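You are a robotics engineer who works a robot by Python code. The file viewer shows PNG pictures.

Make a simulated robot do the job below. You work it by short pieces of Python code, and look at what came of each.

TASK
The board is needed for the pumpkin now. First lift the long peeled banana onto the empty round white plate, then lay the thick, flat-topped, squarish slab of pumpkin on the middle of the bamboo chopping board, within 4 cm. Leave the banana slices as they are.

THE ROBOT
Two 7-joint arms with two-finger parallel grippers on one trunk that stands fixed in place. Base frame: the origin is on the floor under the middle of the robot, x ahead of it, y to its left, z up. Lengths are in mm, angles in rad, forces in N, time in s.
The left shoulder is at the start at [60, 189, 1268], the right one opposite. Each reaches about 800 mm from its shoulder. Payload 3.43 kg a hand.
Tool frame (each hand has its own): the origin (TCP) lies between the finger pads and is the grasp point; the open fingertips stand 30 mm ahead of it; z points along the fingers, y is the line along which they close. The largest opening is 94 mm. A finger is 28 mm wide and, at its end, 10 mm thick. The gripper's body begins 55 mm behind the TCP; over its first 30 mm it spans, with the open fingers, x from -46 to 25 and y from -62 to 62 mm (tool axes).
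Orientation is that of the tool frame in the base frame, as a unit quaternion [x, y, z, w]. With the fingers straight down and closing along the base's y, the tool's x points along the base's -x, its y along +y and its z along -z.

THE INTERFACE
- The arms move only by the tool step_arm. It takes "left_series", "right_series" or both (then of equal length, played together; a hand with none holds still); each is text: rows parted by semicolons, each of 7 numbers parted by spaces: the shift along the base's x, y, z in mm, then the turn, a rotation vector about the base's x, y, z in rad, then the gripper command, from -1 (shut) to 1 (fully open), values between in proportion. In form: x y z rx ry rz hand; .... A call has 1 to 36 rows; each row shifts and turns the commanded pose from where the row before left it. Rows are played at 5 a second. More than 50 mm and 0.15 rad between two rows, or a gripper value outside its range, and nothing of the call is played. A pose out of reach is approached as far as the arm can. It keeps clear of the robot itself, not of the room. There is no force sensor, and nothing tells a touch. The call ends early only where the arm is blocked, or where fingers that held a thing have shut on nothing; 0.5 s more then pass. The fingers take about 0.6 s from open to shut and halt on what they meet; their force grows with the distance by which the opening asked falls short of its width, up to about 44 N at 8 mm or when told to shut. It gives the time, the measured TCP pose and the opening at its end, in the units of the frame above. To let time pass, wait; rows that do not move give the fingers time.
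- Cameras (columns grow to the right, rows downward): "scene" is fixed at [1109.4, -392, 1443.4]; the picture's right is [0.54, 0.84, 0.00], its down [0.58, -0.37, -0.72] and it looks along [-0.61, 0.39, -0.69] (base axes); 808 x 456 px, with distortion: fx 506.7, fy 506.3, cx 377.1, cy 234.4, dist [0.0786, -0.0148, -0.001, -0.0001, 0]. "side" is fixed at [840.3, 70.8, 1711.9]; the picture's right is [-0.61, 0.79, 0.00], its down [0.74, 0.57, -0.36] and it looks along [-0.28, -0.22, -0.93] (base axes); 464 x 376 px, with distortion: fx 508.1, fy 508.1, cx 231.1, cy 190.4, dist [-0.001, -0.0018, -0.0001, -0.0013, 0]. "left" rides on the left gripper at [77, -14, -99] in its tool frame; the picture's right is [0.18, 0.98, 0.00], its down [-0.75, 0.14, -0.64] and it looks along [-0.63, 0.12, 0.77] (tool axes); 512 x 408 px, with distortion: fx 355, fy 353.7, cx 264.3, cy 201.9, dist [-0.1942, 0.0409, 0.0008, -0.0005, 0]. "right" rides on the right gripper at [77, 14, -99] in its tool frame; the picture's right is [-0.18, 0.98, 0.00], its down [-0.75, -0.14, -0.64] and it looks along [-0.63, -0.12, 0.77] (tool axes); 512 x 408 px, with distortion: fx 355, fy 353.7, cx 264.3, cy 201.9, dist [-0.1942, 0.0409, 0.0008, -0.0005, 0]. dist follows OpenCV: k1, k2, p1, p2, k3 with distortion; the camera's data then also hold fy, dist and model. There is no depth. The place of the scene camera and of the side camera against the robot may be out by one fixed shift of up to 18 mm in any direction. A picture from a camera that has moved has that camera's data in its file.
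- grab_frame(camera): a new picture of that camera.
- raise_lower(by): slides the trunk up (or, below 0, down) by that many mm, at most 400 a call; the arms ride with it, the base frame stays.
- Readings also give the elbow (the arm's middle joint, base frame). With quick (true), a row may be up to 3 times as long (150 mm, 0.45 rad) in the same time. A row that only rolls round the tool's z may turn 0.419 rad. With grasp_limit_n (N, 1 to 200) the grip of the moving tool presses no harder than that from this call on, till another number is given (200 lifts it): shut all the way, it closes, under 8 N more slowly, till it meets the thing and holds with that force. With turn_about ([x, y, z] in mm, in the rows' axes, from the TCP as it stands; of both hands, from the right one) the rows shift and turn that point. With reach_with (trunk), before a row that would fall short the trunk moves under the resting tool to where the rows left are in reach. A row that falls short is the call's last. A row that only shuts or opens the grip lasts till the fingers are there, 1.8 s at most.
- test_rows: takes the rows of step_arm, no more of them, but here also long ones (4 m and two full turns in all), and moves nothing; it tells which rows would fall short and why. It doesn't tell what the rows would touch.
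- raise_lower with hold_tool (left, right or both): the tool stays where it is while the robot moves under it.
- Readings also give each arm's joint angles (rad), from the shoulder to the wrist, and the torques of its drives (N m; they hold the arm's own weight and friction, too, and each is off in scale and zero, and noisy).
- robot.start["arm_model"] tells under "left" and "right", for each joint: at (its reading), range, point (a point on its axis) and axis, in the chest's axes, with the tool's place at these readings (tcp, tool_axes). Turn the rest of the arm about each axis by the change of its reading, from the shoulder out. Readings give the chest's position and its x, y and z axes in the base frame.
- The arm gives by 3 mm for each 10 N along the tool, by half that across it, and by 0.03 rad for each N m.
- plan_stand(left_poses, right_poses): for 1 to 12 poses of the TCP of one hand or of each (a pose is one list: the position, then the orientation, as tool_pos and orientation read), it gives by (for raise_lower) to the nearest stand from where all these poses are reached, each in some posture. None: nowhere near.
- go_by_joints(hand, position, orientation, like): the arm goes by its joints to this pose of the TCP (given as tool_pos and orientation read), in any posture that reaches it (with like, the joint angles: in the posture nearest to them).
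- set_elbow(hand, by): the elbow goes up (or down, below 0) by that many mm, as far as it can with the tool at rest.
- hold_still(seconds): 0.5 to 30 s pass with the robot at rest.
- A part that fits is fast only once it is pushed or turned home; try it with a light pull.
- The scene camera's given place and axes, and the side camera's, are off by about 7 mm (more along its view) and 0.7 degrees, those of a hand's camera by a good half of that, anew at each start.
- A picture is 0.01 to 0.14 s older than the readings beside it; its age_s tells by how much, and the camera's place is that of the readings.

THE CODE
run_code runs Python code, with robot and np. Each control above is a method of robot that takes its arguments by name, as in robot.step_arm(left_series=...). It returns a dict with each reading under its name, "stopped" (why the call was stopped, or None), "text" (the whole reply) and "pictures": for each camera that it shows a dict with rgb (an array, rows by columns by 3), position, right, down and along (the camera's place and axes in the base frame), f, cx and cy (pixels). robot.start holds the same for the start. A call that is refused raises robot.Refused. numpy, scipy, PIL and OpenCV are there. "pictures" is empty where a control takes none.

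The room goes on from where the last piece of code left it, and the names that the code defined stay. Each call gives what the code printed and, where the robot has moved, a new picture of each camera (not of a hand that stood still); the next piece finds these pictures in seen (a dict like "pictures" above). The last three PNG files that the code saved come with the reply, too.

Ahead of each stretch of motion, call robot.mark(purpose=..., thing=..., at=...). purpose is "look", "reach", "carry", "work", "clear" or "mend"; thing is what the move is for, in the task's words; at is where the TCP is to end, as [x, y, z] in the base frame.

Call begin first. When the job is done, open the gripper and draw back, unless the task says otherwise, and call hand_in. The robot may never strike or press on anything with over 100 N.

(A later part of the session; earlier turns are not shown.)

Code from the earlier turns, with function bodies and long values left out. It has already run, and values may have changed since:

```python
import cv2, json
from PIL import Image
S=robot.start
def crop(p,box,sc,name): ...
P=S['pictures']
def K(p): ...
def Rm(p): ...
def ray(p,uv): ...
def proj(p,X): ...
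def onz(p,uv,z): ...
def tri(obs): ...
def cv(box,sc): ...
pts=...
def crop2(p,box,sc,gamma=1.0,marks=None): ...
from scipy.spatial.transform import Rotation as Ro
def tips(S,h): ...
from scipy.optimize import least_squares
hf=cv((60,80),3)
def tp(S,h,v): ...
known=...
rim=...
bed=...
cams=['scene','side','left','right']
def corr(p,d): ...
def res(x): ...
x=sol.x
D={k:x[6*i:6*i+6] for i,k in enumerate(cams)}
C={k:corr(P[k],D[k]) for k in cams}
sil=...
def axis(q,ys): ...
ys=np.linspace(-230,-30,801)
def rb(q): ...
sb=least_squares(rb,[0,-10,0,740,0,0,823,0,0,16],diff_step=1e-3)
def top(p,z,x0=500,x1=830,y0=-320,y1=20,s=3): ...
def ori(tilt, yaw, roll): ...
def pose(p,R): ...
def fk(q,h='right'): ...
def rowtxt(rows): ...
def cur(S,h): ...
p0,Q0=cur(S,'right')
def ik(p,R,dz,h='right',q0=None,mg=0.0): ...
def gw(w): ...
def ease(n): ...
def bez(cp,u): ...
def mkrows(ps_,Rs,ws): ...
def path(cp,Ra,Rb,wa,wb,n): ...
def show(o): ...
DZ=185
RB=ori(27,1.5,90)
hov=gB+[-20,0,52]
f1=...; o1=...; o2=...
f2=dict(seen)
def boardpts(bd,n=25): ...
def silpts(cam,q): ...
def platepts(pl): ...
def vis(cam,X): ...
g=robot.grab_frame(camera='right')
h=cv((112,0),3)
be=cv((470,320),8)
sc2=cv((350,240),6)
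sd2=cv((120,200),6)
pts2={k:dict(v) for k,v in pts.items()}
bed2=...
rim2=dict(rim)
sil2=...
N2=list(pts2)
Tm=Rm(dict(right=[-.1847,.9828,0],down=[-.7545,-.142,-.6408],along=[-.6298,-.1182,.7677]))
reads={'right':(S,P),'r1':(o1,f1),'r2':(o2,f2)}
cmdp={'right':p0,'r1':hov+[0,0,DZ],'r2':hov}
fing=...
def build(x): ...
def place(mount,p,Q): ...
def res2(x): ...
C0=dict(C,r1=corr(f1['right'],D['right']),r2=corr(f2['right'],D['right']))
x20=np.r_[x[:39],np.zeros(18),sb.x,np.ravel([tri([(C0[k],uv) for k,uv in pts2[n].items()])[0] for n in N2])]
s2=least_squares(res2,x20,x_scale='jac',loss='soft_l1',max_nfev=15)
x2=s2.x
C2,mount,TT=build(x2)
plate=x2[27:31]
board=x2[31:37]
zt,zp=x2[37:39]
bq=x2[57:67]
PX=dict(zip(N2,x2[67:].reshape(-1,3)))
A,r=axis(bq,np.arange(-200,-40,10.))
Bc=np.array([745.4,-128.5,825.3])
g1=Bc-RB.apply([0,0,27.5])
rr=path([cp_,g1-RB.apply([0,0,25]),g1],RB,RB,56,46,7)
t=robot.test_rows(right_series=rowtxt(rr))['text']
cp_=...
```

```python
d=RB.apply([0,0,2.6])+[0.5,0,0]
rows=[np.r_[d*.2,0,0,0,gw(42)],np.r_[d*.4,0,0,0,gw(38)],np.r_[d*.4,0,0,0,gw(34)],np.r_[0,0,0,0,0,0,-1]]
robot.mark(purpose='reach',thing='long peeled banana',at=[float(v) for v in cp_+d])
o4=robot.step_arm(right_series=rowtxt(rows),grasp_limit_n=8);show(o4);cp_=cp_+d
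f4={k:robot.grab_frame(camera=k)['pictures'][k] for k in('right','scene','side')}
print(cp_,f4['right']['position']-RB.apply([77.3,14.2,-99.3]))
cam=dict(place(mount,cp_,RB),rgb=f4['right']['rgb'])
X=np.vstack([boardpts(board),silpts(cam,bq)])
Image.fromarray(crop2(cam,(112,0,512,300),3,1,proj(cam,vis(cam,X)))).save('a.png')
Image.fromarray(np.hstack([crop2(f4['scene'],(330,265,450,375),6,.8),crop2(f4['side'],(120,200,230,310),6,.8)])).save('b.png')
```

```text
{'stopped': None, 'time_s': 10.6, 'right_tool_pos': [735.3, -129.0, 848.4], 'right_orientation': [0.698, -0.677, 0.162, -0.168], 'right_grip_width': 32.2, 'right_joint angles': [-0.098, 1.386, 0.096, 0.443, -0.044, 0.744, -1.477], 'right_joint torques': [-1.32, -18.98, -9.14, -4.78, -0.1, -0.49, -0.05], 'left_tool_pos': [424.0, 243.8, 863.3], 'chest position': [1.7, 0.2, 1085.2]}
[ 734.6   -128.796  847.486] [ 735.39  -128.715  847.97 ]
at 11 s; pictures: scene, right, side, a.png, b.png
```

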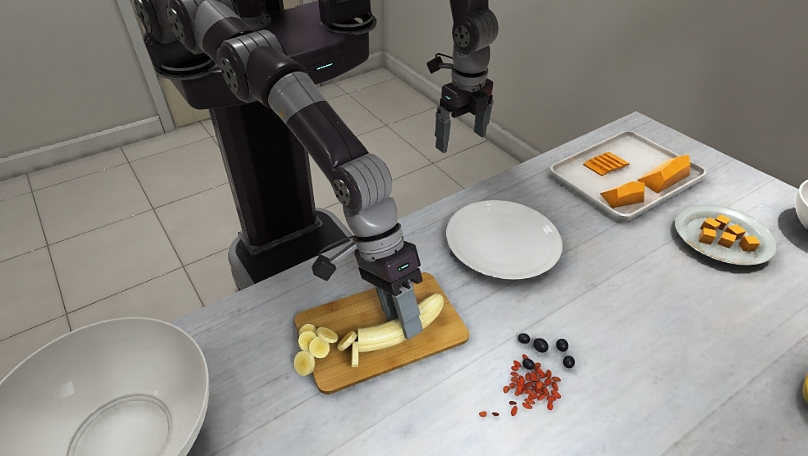

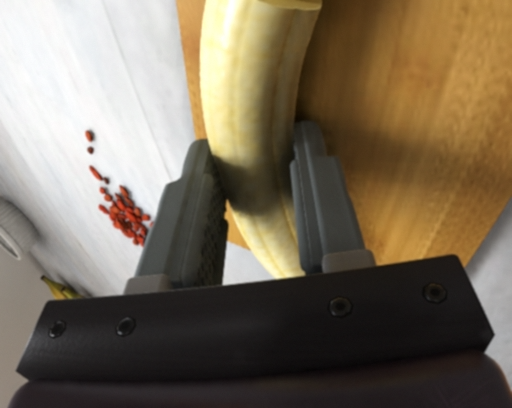

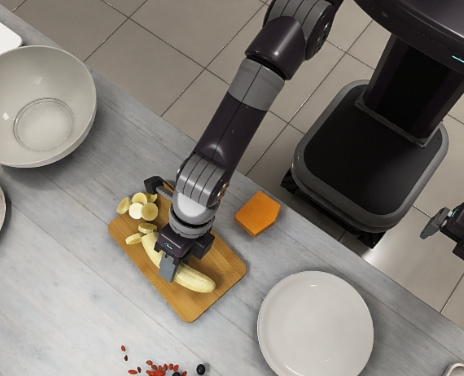

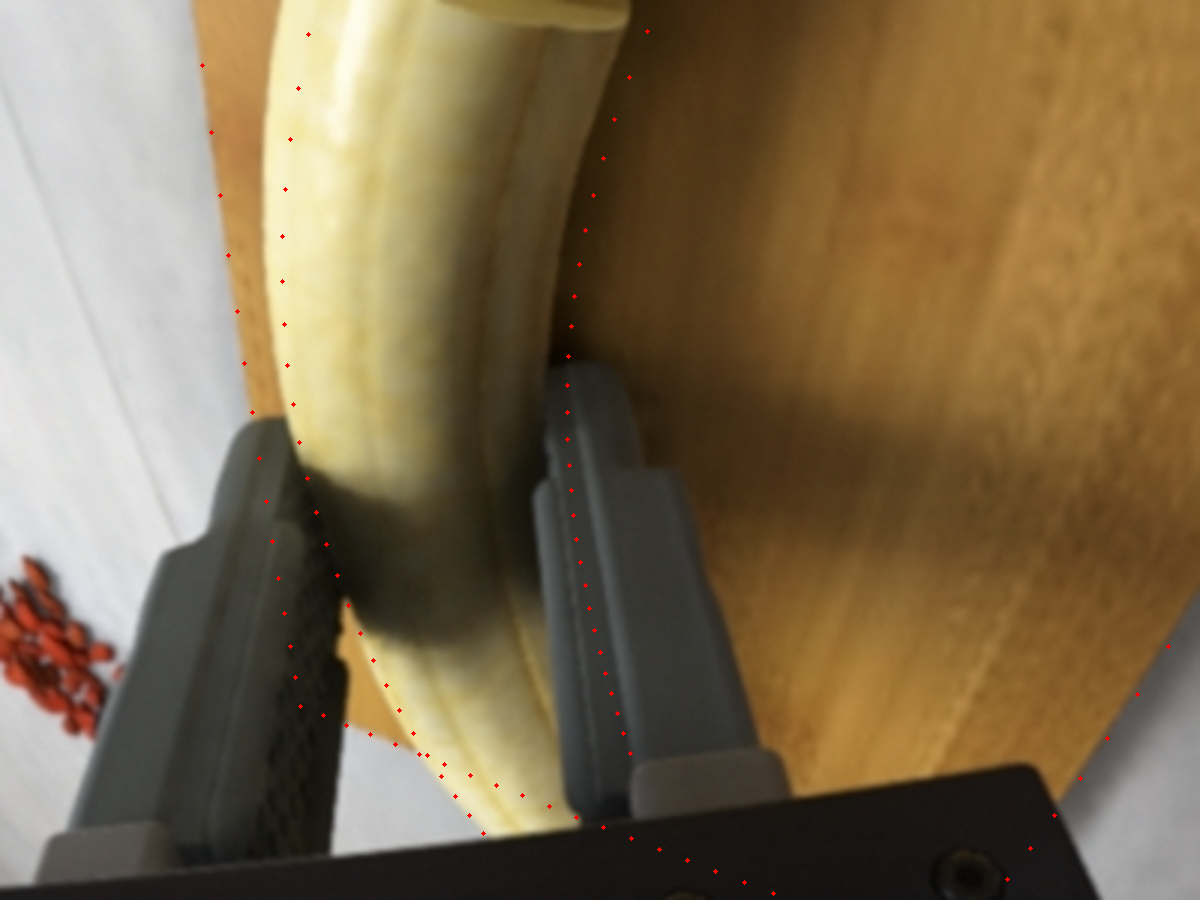

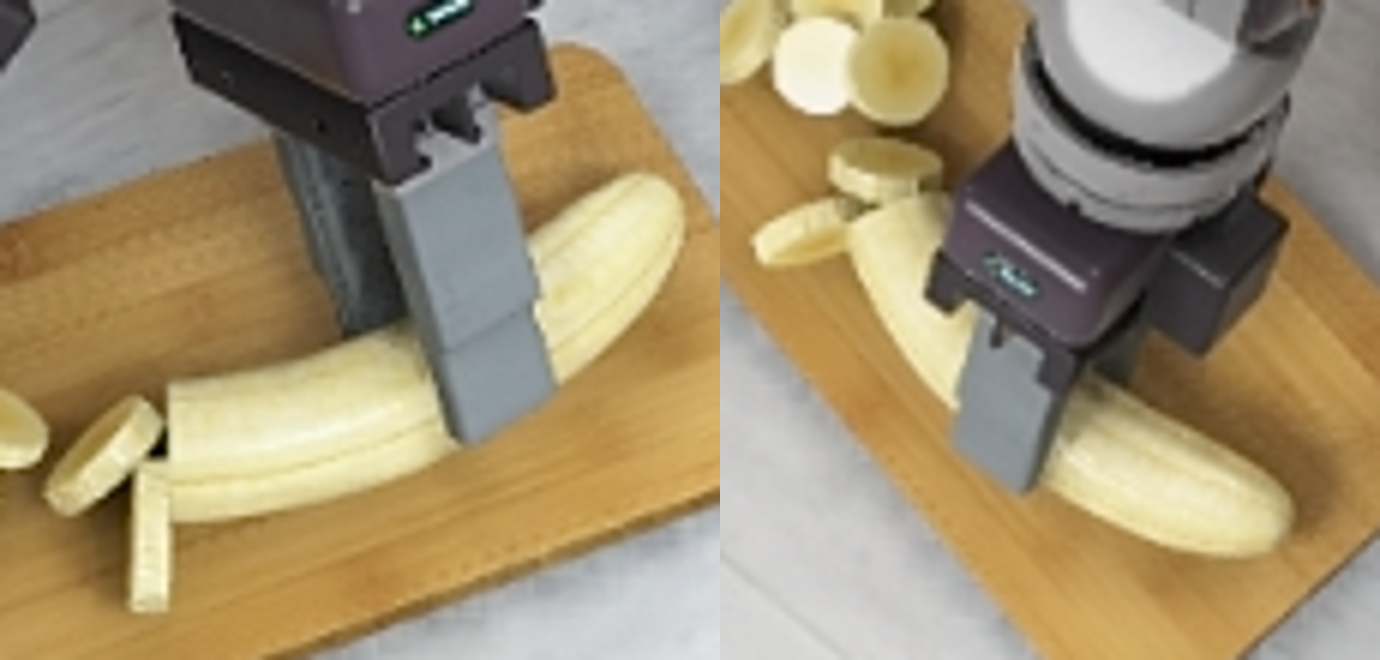

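```python
RL=ori(28,4,90)
e=cp_+[-1,32,45]
rr=path([cp_,cp_+[2,10,26],e],RB,RL,0,0,7)
t=robot.test_rows(right_series=rowtxt(rr))['text'];print(t)
def grab(): return {k:robot.grab_frame(camera=k)['pictures'][k] for k in('right','scene','side')}
if t.startswith('every'):
    robot.mark(purpose='carry',thing='long peeled banana',at=[float(v) for v in e])
    o5=robot.step_arm(right_series=rowtxt(rr));show(o5);cp_=e
    f5=grab();print(cp_,f5['right']['position']-RL.apply([77.3,14.2,-99.3]))
    Image.fromarray(np.hstack([crop2(f5['scene'],(285,250,485,400),4,.8),crop2(f5['side'],(100,180,260,330),4,.8)])).save('b.png')
    Image.fromarray(np.hstack([crop2(f4['right'],(140,0,390,300),3),crop2(f5['right'],(140,0,390,300),3)])).save('a.png')
```

```text
every row is in reach
{'stopped': None, 'time_s': 12.4, 'right_tool_pos': [733.3, -97.5, 892.1], 'right_orientation': [0.709, -0.663, 0.164, -0.178], 'right_grip_width': 32.1, 'right_joint angles': [-0.145, 1.26, 0.127, 0.508, -0.045, 0.757, -1.466], 'right_joint torques': [-1.16, -21.95, -11.84, -6.66, -0.06, -0.66, -0.04], 'left_tool_pos': [423.0, 245.7, 863.4], 'chest position': [3.1, 0.6, 1084.5]}
[733.6   -96.796 892.486] [732.82  -97.762 892.19 ]
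at 12 s; pictures: scene, right, side, b.png, a.png
```

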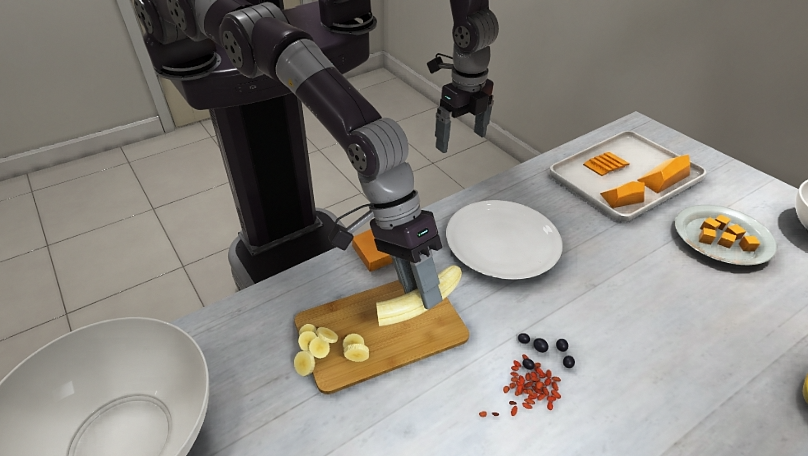

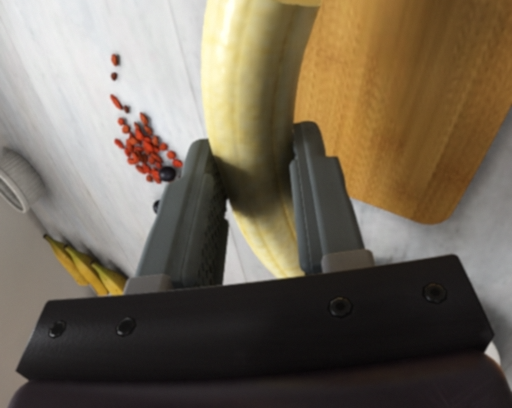

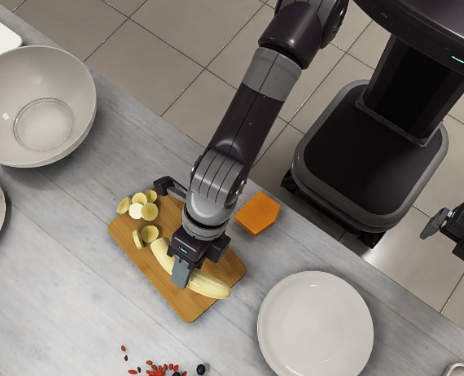

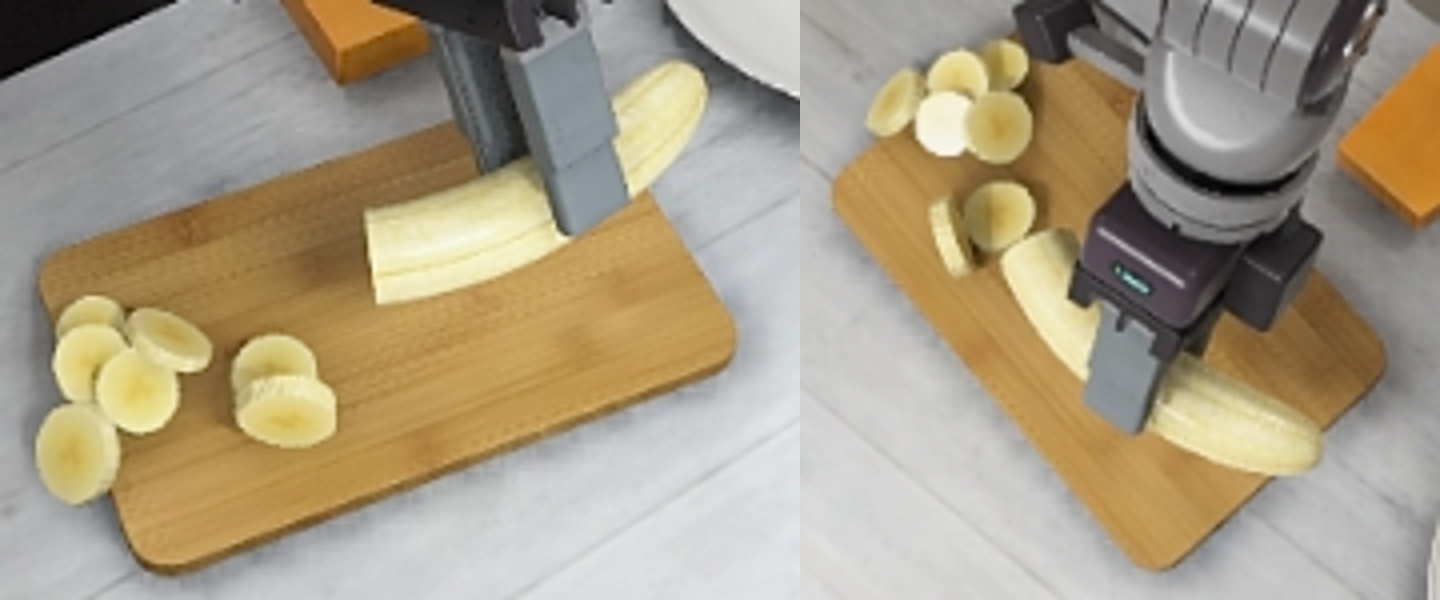

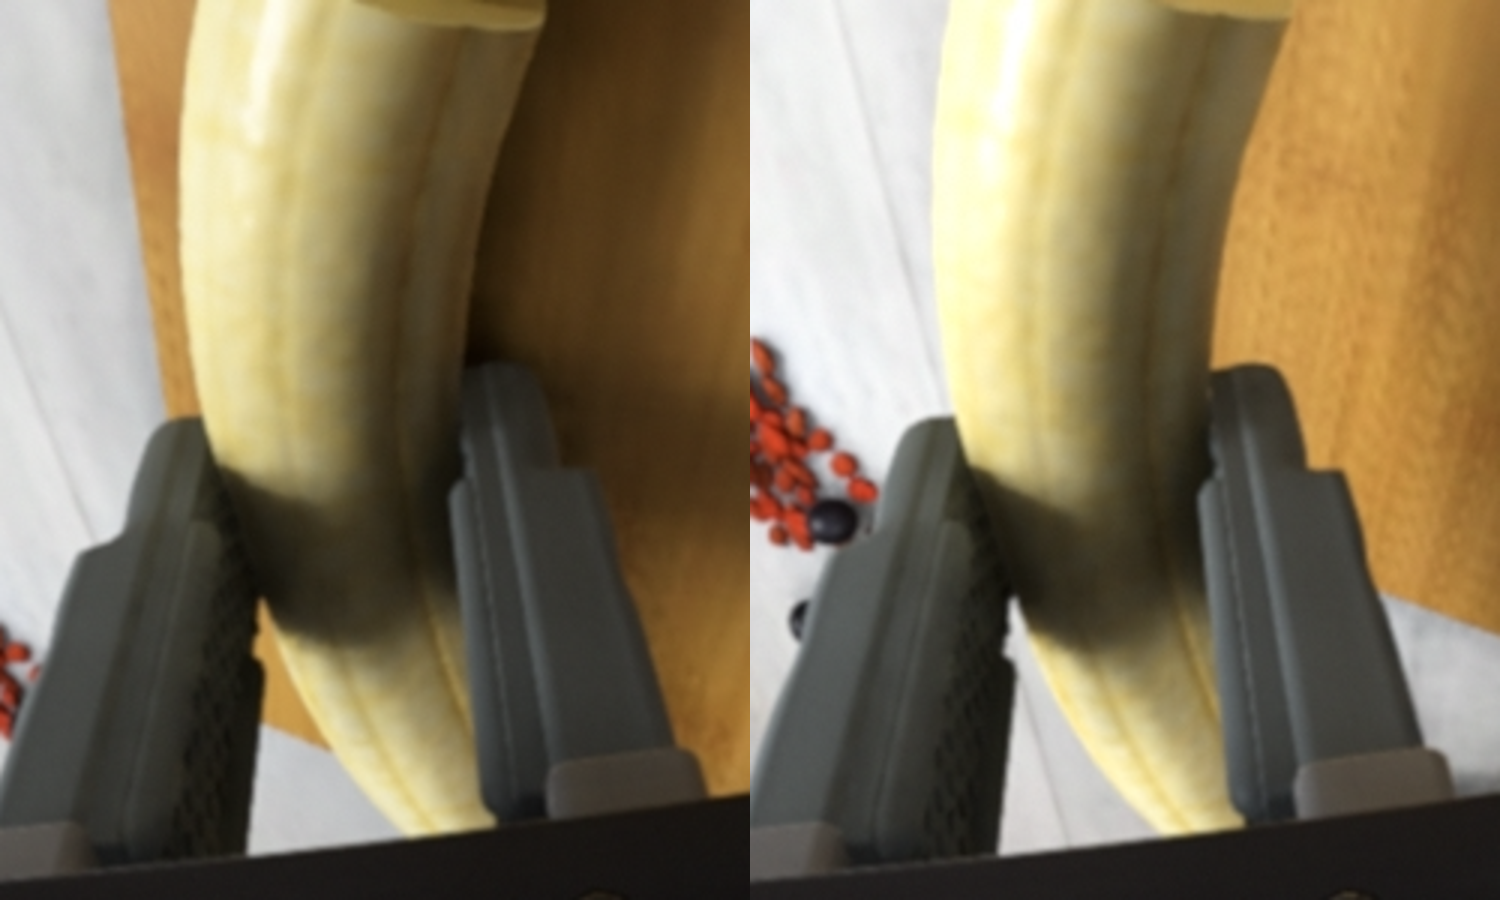

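```python
RP=ori(31,26,90);rad=np.array([np.cos(np.radians(26)),np.sin(np.radians(26)),0])
bp=np.r_[plate[:2],829.]+5*rad
gp=bp-RP.apply([0,0,25])
rr=path([cp_,cp_+[-5,80,8],gp+[6,-25,62],gp],RL,RP,0,0,14)
t=robot.test_rows(right_series=rowtxt(rr+[np.r_[0,0,-5,0,0,0,-1]]))['text'];print(t,gp)
q,e_=ik(gp,RP,183,q0=np.array(o5['right_joint angles']));pp=fk(q)[2];print(q,e_,np.linalg.norm(pp[5]-pp[1]))
if t.startswith('every'):
    robot.mark(purpose='carry',thing='long peeled banana',at=[float(v) for v in gp])
    o6=robot.step_arm(right_series=rowtxt(rr));show(o6);cp_=gp
    f6=grab();print(cp_,f6['right']['position']-RP.apply([77.3,14.2,-99.3]))
    Image.fromarray(np.hstack([crop2(f6['scene'],(435,170,575,290),5,1),crop2(f6['side'],(245,256,385,376),5,1)])).save('b.png')
    Image.fromarray(np.hstack([crop2(f5['right'],(140,0,390,300),3),crop2(f6['right'],(140,0,390,300),3)])).save('a.png')
```

```text
every row is in reach [674.068 126.767 850.429]
[-0.483  1.423  0.071  0.417 -0.022  0.691 -1.529] 0.00045303673306360453 587.2531896738599
{'stopped': None, 'time_s': 15.6, 'right_tool_pos': [674.7, 128.1, 848.0], 'right_orientation': [0.817, -0.51, 0.14, -0.229], 'right_grip_width': 32.1, 'right_joint angles': [-0.478, 1.391, 0.101, 0.449, -0.014, 0.656, -1.538], 'right_joint torques': [-0.56, -22.31, -11.6, -7.18, -0.07, -0.7, 0.02], 'left_tool_pos': [423.0, 246.1, 863.3], 'chest position': [3.2, 1.6, 1084.0]}
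[674.068 126.767 850.429] [674.621 127.832 848.297]
at 16 s; pictures: scene, right, side, b.png, a.png
```

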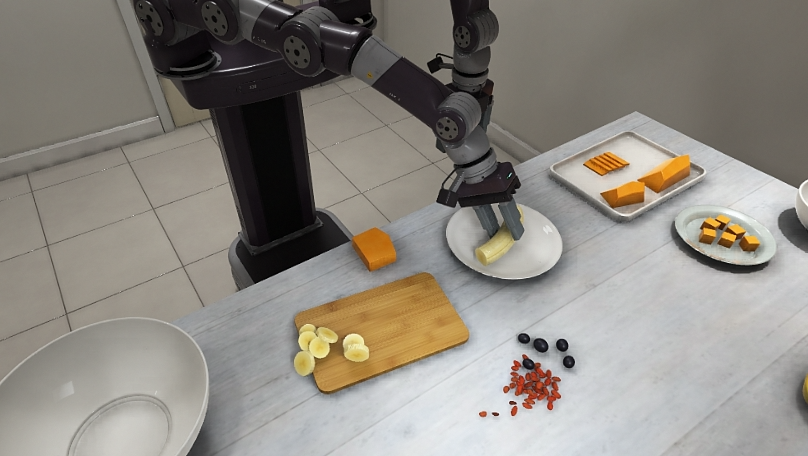

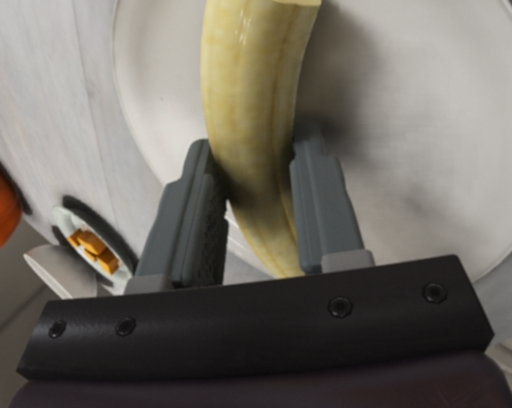

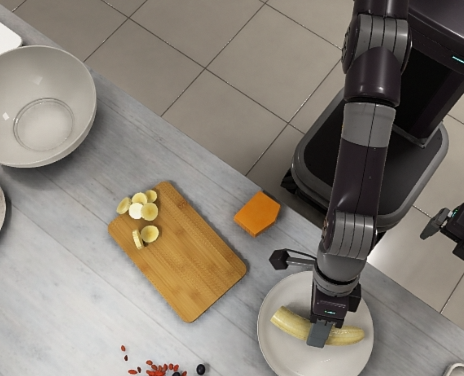

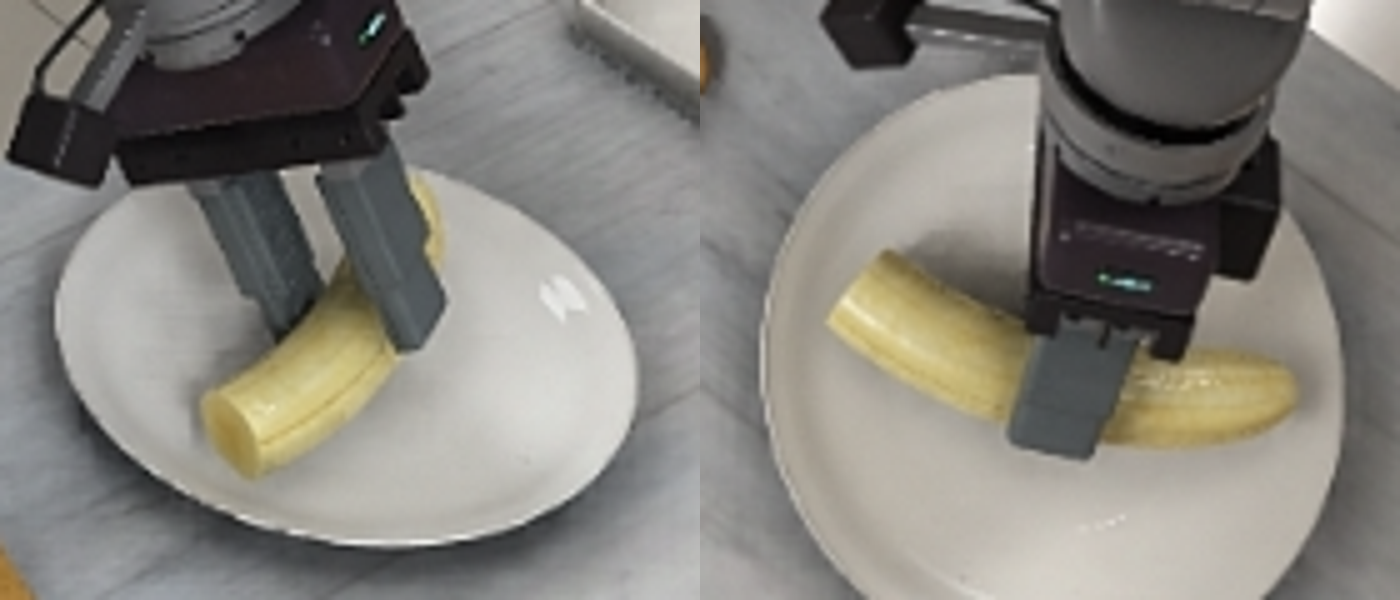

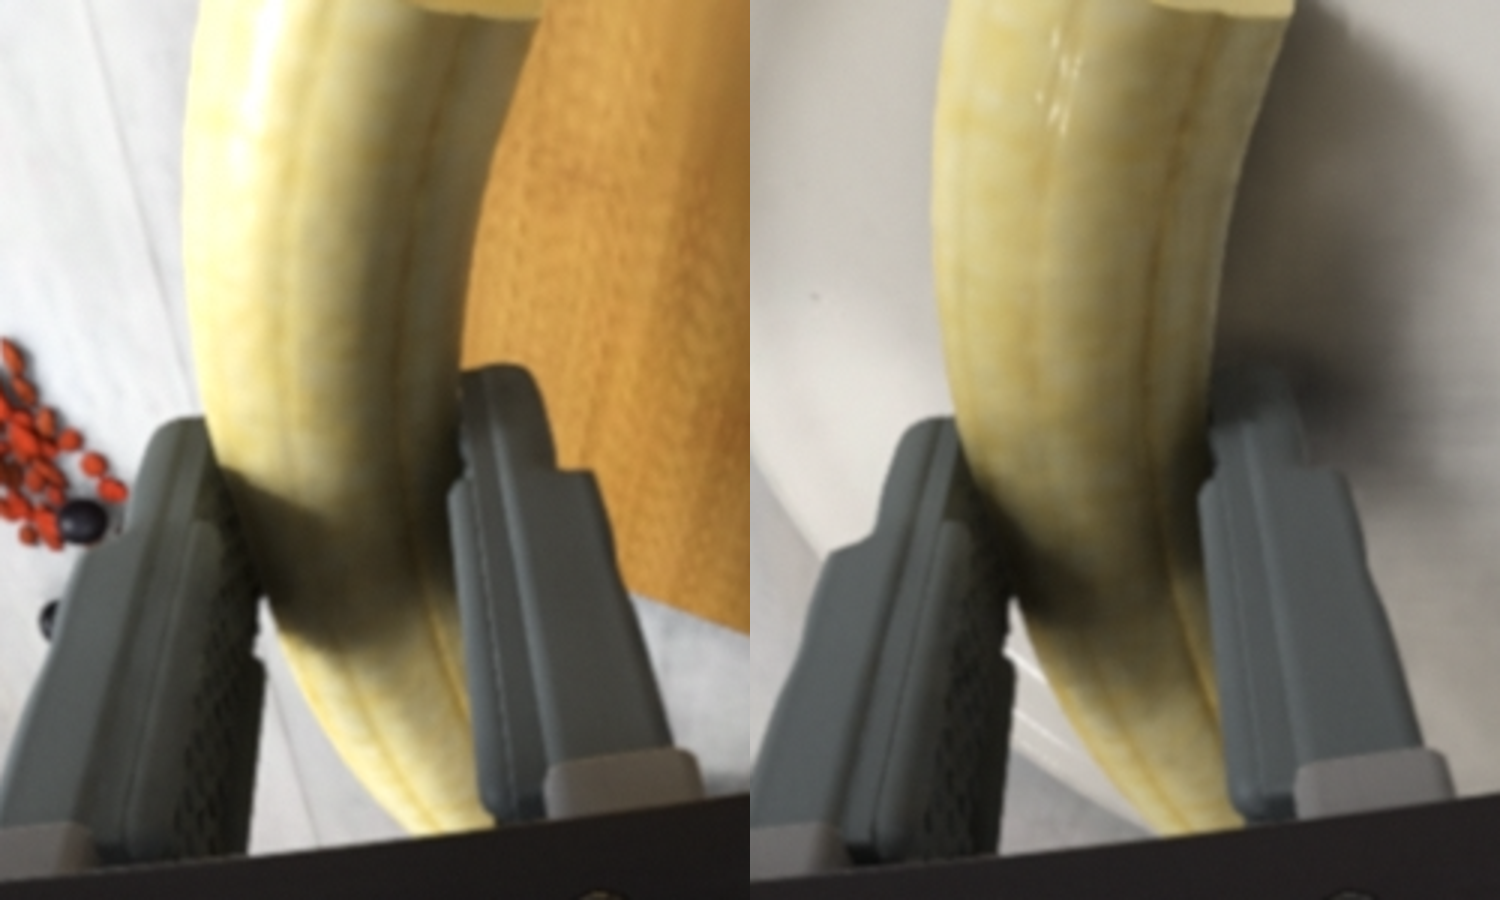

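```python
def fix(f,k): return dict(C2[k],rgb=f[k]['rgb'])
poly=np.array([PX[n][:2] for n in 'ABCDE']);M=cv2.moments(poly.astype(np.float32));pc=np.array([M['m10'],M['m01']])/M['m00'];print('centroid',pc)
yawP=np.degrees(np.arctan2(*(poly[4]-poly[0])[::-1]));tv=np.array([np.cos(np.radians(yawP)),np.sin(np.radians(yawP))]);nv=np.array([-tv[1],tv[0]])
print(yawP,poly@tv,poly@nv,pc@tv,pc@nv)
TH=23
gc=np.r_[tv*572+nv*((poly@nv).min()+(poly@nv).max())/2,zt+15]
goal=np.array([710,-139.]);dyaw=-6
Rz=Ro.from_euler('z',dyaw,degrees=True)
for roll in(0,180):
    RG=ori(TH,yawP,roll)
    zT=zt+3+14*np.sin(np.radians(TH))+30*np.cos(np.radians(TH));gG=gc-RG.apply([0,0,(zT-gc[2])/np.cos(np.radians(TH))])
    RD=Rz*RG;gD=np.r_[goal,board[2]]+Rz.apply(gG-np.r_[pc,zt])
    for p,R in((gG,RG),(gD,RD),(gD+[0,0,50],RD)):
        q,e_=ik(p,R,183,q0=np.array([-.2,1.1,.2,.7,0,.7,-np.radians(roll)*.9]));pp=fk(q)[2];print(roll,p,q,round(e_,2),np.linalg.norm(pp[5]-pp[1]))
ims=[]
for k in('side','scene'):
    im=top(fix(f6,k),815,620,820,-300,-20,3)
    def px(p): return np.c_[(p[:,1]+300)*3,(p[:,0]-620)*3].astype(np.int32)
    cv2.polylines(im,[px(goal+Rz.apply(np.c_[poly-pc,np.zeros(5)])[:,:2])],True,(255,0,0),1)
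    for s in(-1,1): cv2.polylines(im,[px(gD+RD.apply([[14,s*36,30],[14,s*46,30],[-14,s*46,30],[-14,s*36,30]]))],True,(0,0,255),1)
    cv2.circle(im,tuple(int(v) for v in px(board[None,:2])[0]),4,(0,255,0),-1);ims.append(im)
Image.fromarray(np.vstack(ims)).save('a.png')
```

```text
centroid [571.925 -70.324]
-5.429543619337824 [542.8   538.001 567.725 611.219 612.629] [-43.854   4.965  16.522   7.253 -43.854] 576.0132634721776 -15.89205120529051
0 [559.23  -66.881 834.054] [-0.305  0.591  0.728  1.192 -0.537  0.3    0.889] 0.0 442.3632482723587
0 [ 697.735 -134.249  842.752] [-0.129  1.19   0.219  0.674 -0.199  0.689  0.459] 0.0 564.8443127831539
0 [ 697.735 -134.249  892.752] [-0.129  1.093  0.205  0.714 -0.184  0.758  0.439] 0.0 562.5612346615286
180 [559.23  -66.881 834.054] [-0.305  0.591  0.728  1.192 -0.537  0.3   -2.253] 0.0 442.3512382442743
180 [ 697.735 -134.249  842.752] [-0.129  1.19   0.219  0.674 -0.199  0.689 -2.683] 0.0 564.8325490214647
180 [ 697.735 -134.249  892.752] [-0.129  1.093  0.205  0.714 -0.184  0.758 -2.703] 0.0 562.5490773631474
at 16 s; pictures: a.png
```

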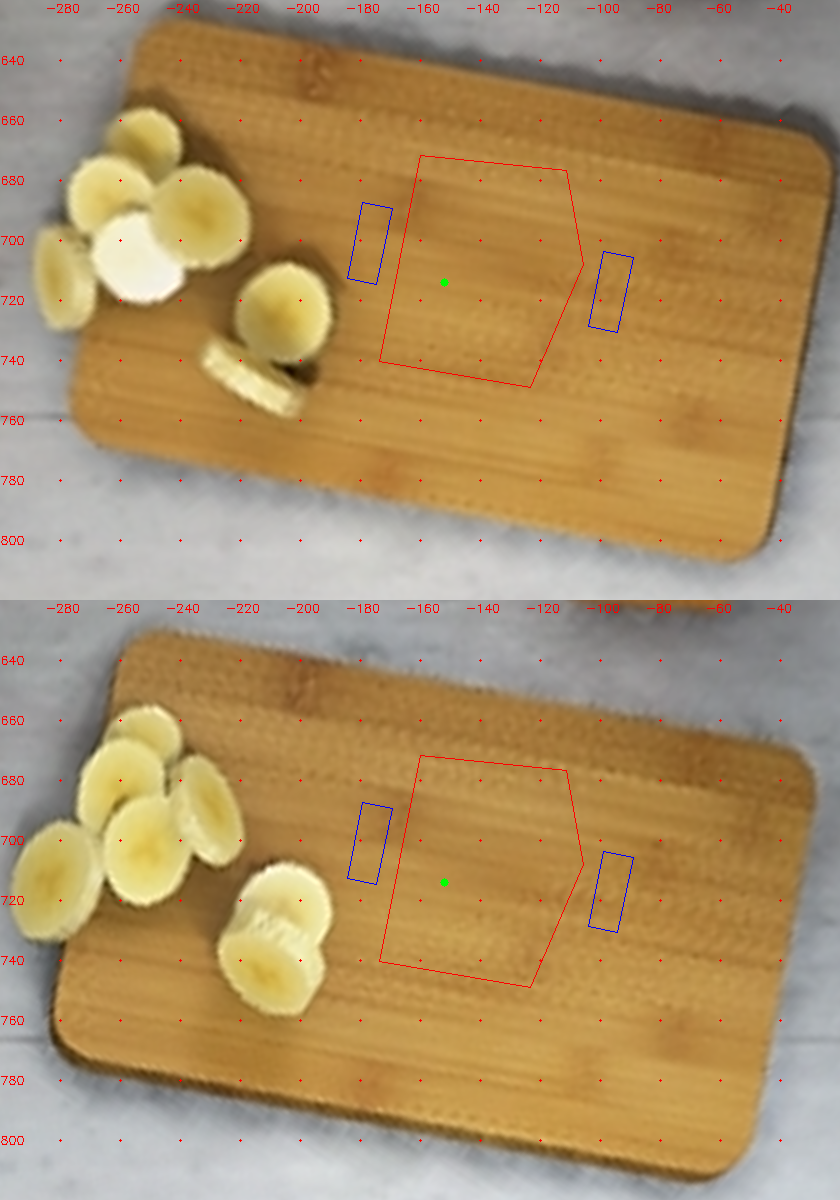

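```python
TH=20;RG=ori(TH,yawP,180)
zT=zt+3.5+14*np.sin(np.radians(TH))+30*np.cos(np.radians(TH));gG=gc-RG.apply([0,0,(zT-gc[2])/np.cos(np.radians(TH))])
cp_=np.array([674.5,127.7,848.5])
p1=cp_+[0,0,-1.5];p2=p1-RP.apply([0,0,48])+[0,0,4]
r0=[np.r_[0,0,-1.5,0,0,0,-1]]
r1=[np.r_[0,0,0,0,0,0,gw(43)]]+path([p1,p2],RP,RP,43,62,5)
hG=gG+[-8,0,48]
r2=path([p2,p2+[-25,-50,22],hG+[0,35,32],hG],RP,RG,62,84,13)
t=robot.test_rows(right_series=rowtxt(r0+r1+r2))['text'];print(t,gG,np.linalg.norm(np.array(r2)[:,3:6],axis=1).max())
if t.startswith('every'):
    robot.mark(purpose='clear',thing='long peeled banana',at=[float(v) for v in p2])
    o7=robot.step_arm(right_series=rowtxt(r0+r1));show(o7);f7=grab();cp_=p2
    if not o7['stopped']:
        robot.mark(purpose='reach',thing='slab of pumpkin',at=[float(v) for v in gG])
        o8=robot.step_arm(right_series=rowtxt(r2));show(o8);f8=grab();cp_=hG
        print(cp_,f8['right']['position']-RG.apply([77.3,14.2,-99.3]))
        cam=dict(place(mount,cp_,RG),rgb=f8['right']['rgb'])
        X=np.vstack([boardpts(board),[PX[n] for n in 'ABCDE']])
        Image.fromarray(crop2(cam,(60,0,460,300),3,1,proj(cam,vis(cam,X)))).save('a.png')
        Image.fromarray(np.hstack([crop2(f8['scene'],(435,170,575,290),5,1),crop2(f8['side'],(245,256,385,376),5,1)])).save('b.png')
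```

```text
every row is in reach [560.358 -66.988 834.448] 0.12760362423508456
{'stopped': None, 'time_s': 18.4, 'right_tool_pos': [651.3, 116.8, 891.7], 'right_orientation': [0.818, -0.51, 0.141, -0.227], 'right_grip_width': 63.4, 'right_joint angles': [-0.48, 1.052, 0.298, 0.7, -0.021, 0.546, -1.531], 'right_joint torques': [-0.86, -19.86, -11.57, -6.23, -0.06, -0.64, 0.04], 'left_tool_pos': [422.9, 246.2, 863.3], 'chest position': [2.9, 1.6, 1084.1]}
{'stopped': None, 'time_s': 21.4, 'right_tool_pos': [551.3, -67.4, 883.2], 'right_orientation': [0.984, -0.045, 0.172, 0.007], 'right_grip_width': 82.1, 'right_joint angles': [-0.291, 0.511, 0.614, 1.306, -0.321, 0.401, -2.482], 'right_joint torques': [-0.83, -15.56, -10.35, -4.89, -0.1, -0.3, 0.11], 'left_tool_pos': [422.9, 245.8, 863.4], 'chest position': [2.5, 0.6, 1084.5]}
[552.358 -66.988 882.448] [552.742 -67.204 883.25 ]
at 21 s; pictures: scene, right, side, a.png, b.png
```

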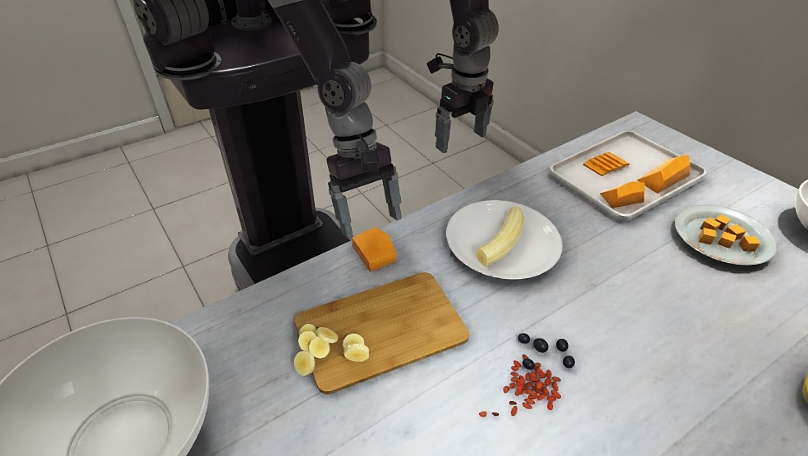

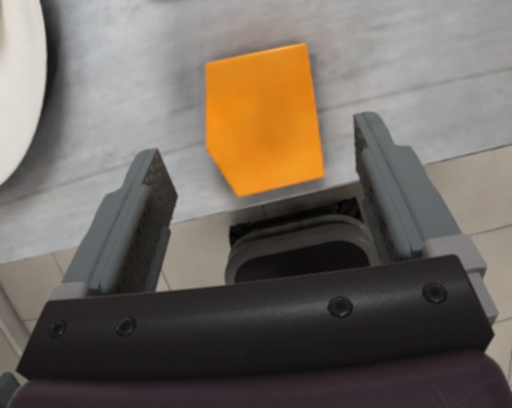

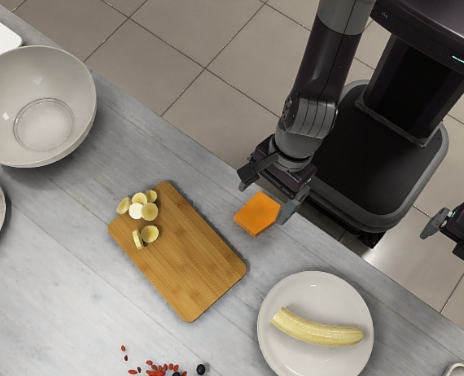

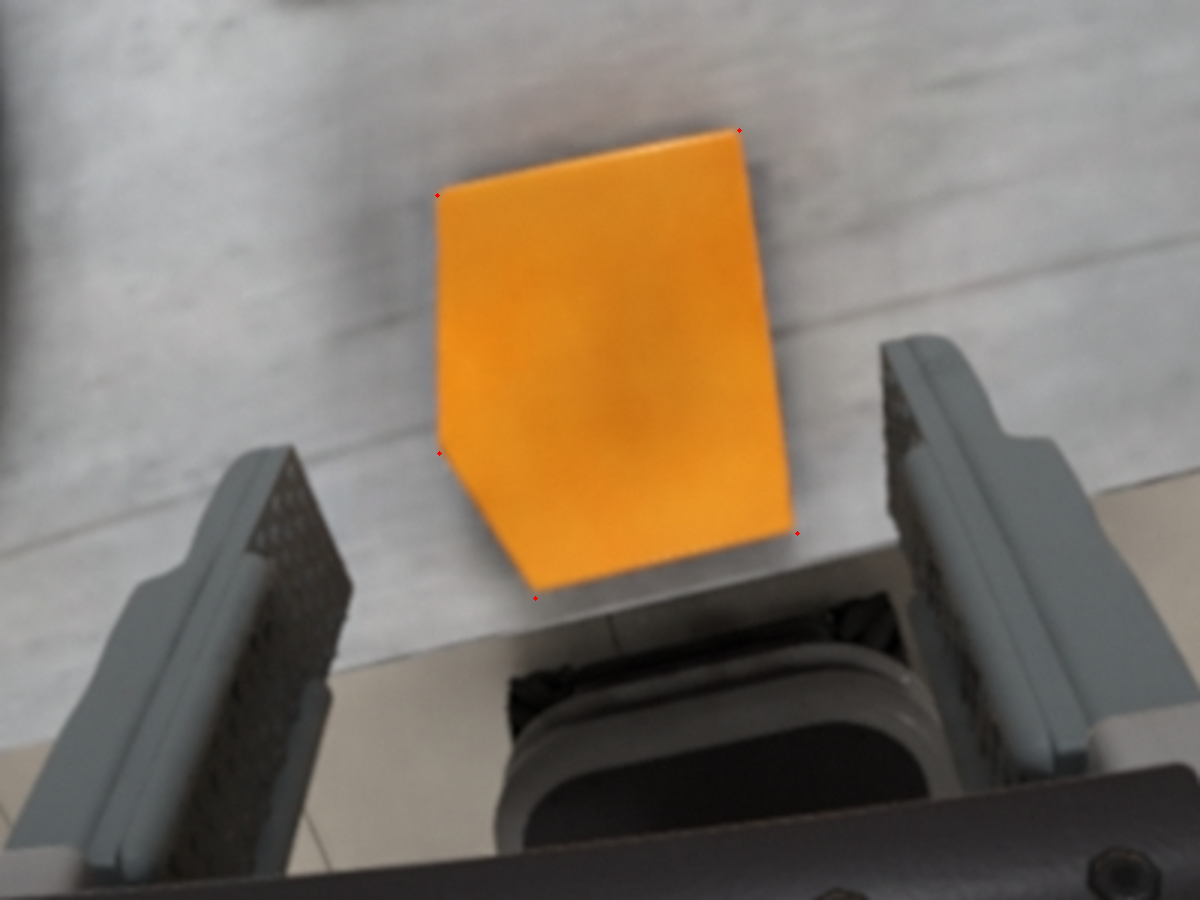

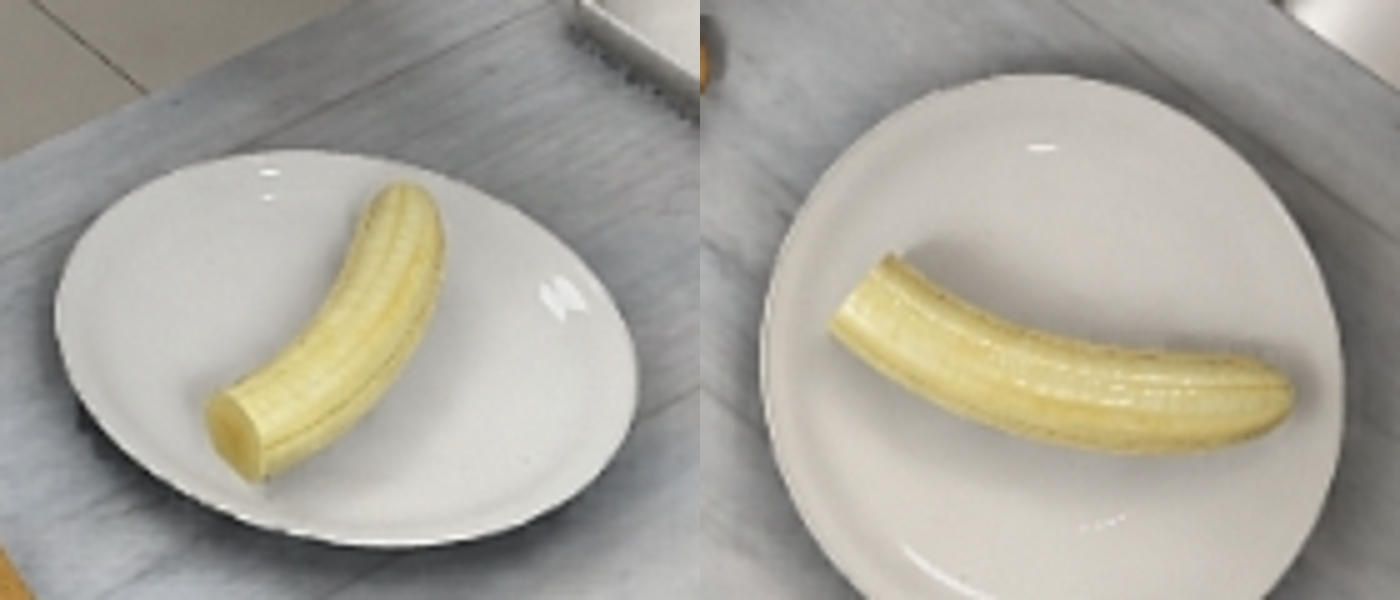

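```python
cp_=np.array([552.,-67.2,883.2])
rr=path([cp_,gG],RG,RG,82,74,6)+[np.r_[0,0,0,0,0,0,-1]]
robot.mark(purpose='reach',thing='slab of pumpkin',at=[float(v) for v in gG])
o9=robot.step_arm(right_series=rowtxt(rr),grasp_limit_n=15);show(o9);f9=grab();cp_=gG
print(cp_,f9['right']['position']-RG.apply([77.3,14.2,-99.3]))
cam=dict(place(mount,cp_,RG),rgb=f9['right']['rgb'])
X=np.vstack([boardpts(board),[PX[n] for n in 'ABCDE']])
Image.fromarray(crop2(cam,(60,0,460,300),3,1,proj(cam,vis(cam,X)))).save('a.png')
Image.fromarray(crop2(f9['scene'],(315,185,435,285),7,.8)).save('b.png')
```

```text
{'stopped': None, 'time_s': 24.2, 'right_tool_pos': [559.3, -66.7, 834.1], 'right_orientation': [0.984, -0.044, 0.17, 0.009], 'right_grip_width': 61.6, 'right_joint angles': [-0.288, 0.618, 0.682, 1.183, -0.372, 0.356, -2.433], 'right_joint torques': [-1.26, -16.29, -9.8, -4.68, -0.23, -0.3, 0.0], 'left_tool_pos': [423.0, 245.8, 863.4], 'chest position': [1.8, 1.1, 1082.4]}
[560.358 -66.988 834.448] [561.242 -68.304 834.65 ]
at 24 s; pictures: scene, right, side, a.png, b.png
```

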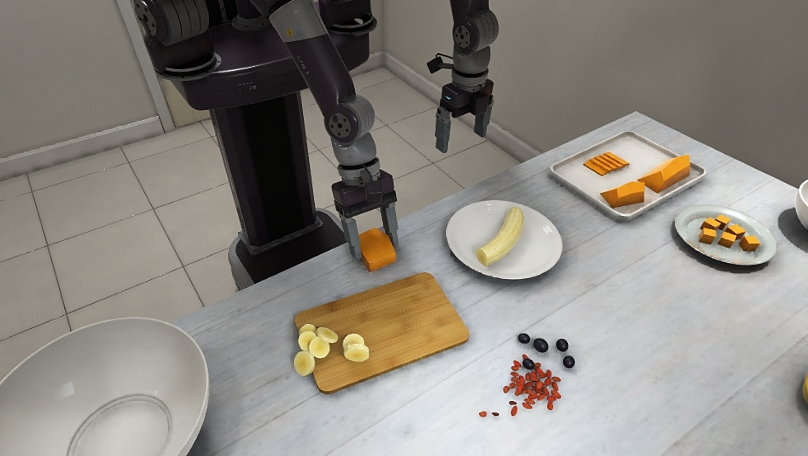

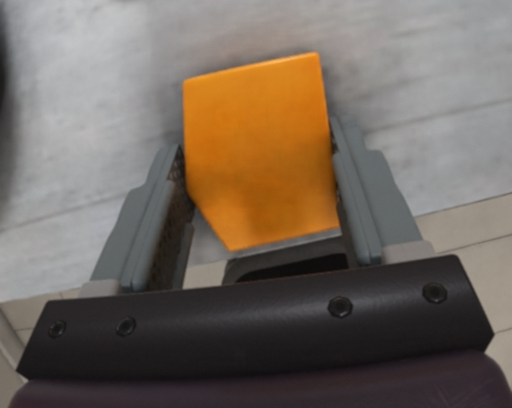

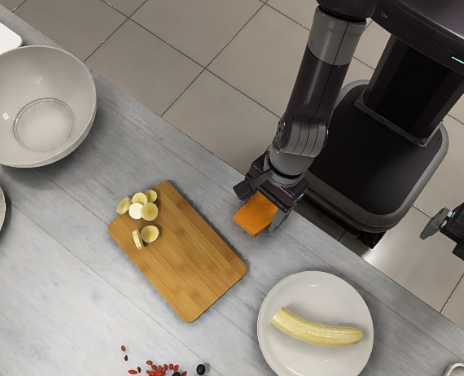

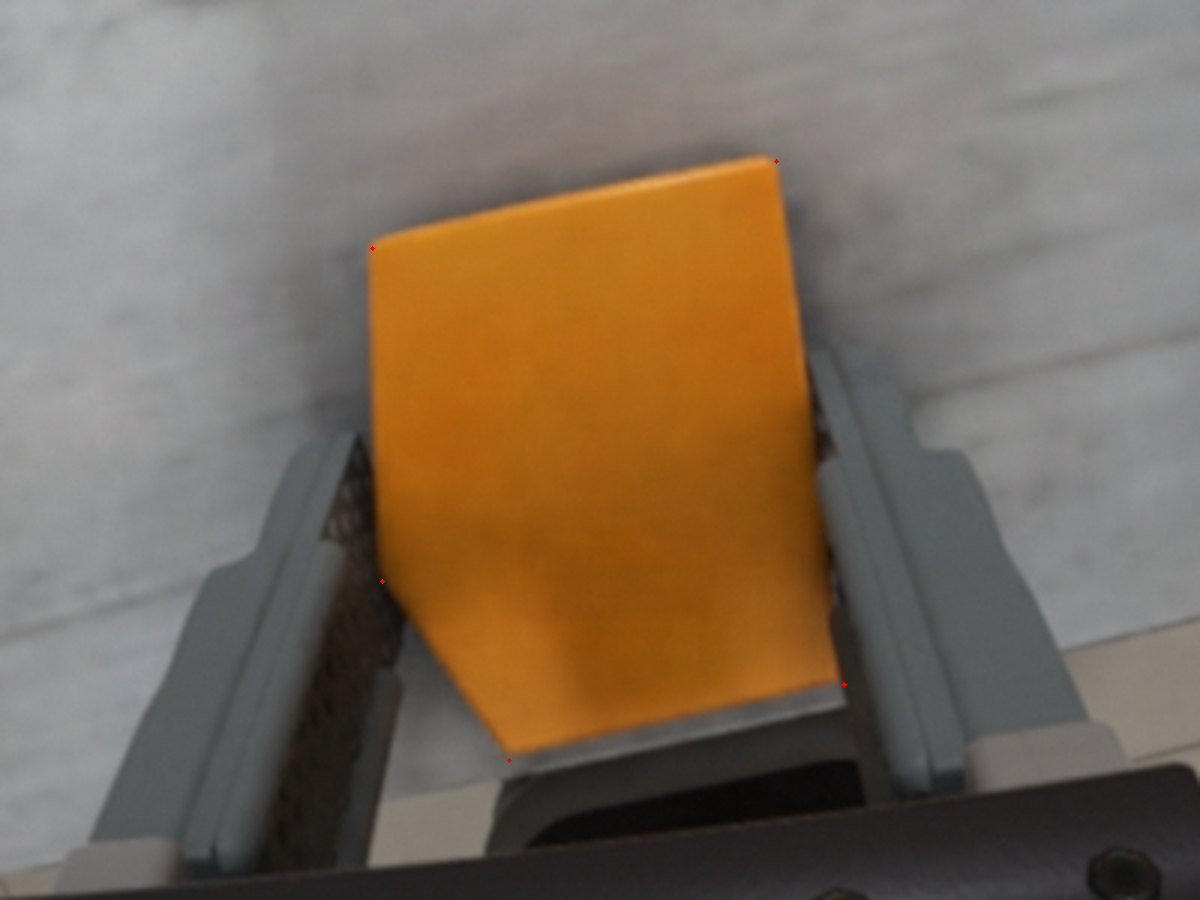

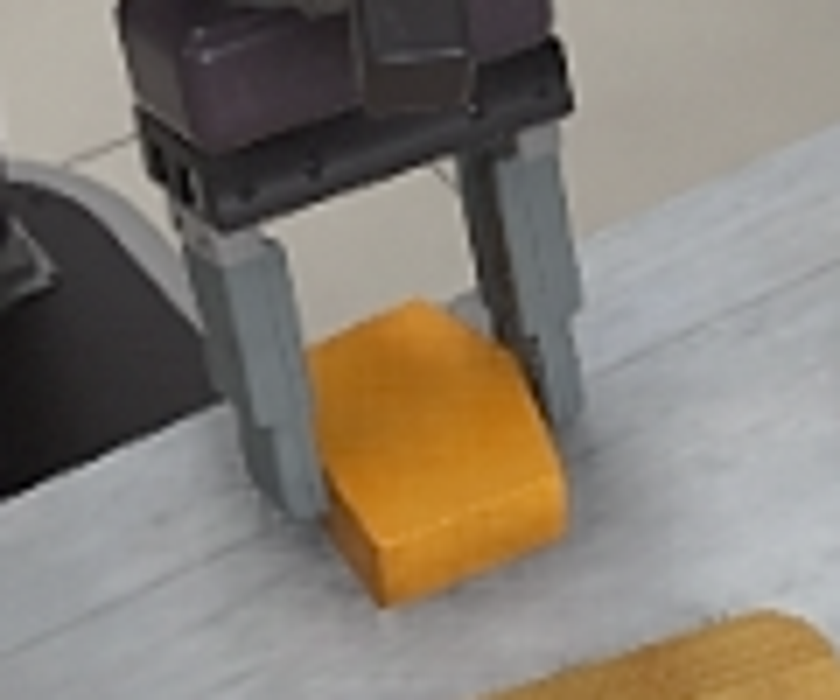

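```python
goal=np.array([711,-137.5]);RD=Rz*RG;gD=np.r_[goal,board[2]]+Rz.apply(gG-np.r_[pc,zt])
e=gD+[0,0,2.5]
rr=path([cp_,cp_+[0,0,62],e+[-12,10,58],e],RG,RD,0,0,15)
t=robot.test_rows(right_series=rowtxt(rr+[np.r_[0,0,-4,0,0,0,-1]]))['text'];print(t,gD)
print(ik(e,RD,183,q0=np.array([-.13,1.2,.2,.6,-.2,.7,-2.7])))
if t.startswith('every'):
    robot.mark(purpose='carry',thing='slab of pumpkin',at=[float(v) for v in gD])
    o10=robot.step_arm(right_series=rowtxt(rr));show(o10);f10=grab();cp_=e
    print(cp_,f10['right']['position']-RD.apply([77.3,14.2,-99.3]))
    Image.fromarray(np.hstack([crop2(f9['right'],(140,0,400,300),3),crop2(f10['right'],(140,0,400,300),3)])).save('a.png')
    Image.fromarray(np.hstack([crop2(f10['scene'],(285,250,485,400),4,.8),crop2(f10['side'],(100,180,260,330),4,.8)])).save('b.png')
```

```text
every row is in reach [ 699.845 -132.973  843.146]
(array([-0.125,  1.269,  0.158,  0.571, -0.149,  0.819, -2.733]), np.float64(0.00030673346401046536))
{'stopped': None, 'time_s': 27.6, 'right_tool_pos': [700.3, -133.4, 846.2], 'right_orientation': [0.98, -0.096, 0.172, 0.019], 'right_grip_width': 61.6, 'right_joint angles': [-0.12, 1.251, 0.175, 0.572, -0.15, 0.817, -2.742], 'right_joint torques': [-0.45, -21.49, -11.31, -6.36, -0.31, -0.6, 0.01], 'left_tool_pos': [423.0, 245.6, 863.4], 'chest position': [2.9, 0.8, 1082.7]}
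[ 699.845 -132.973  845.646] [ 700.805 -134.518  847.25 ]
at 28 s; pictures: scene, right, side, a.png, b.png
```

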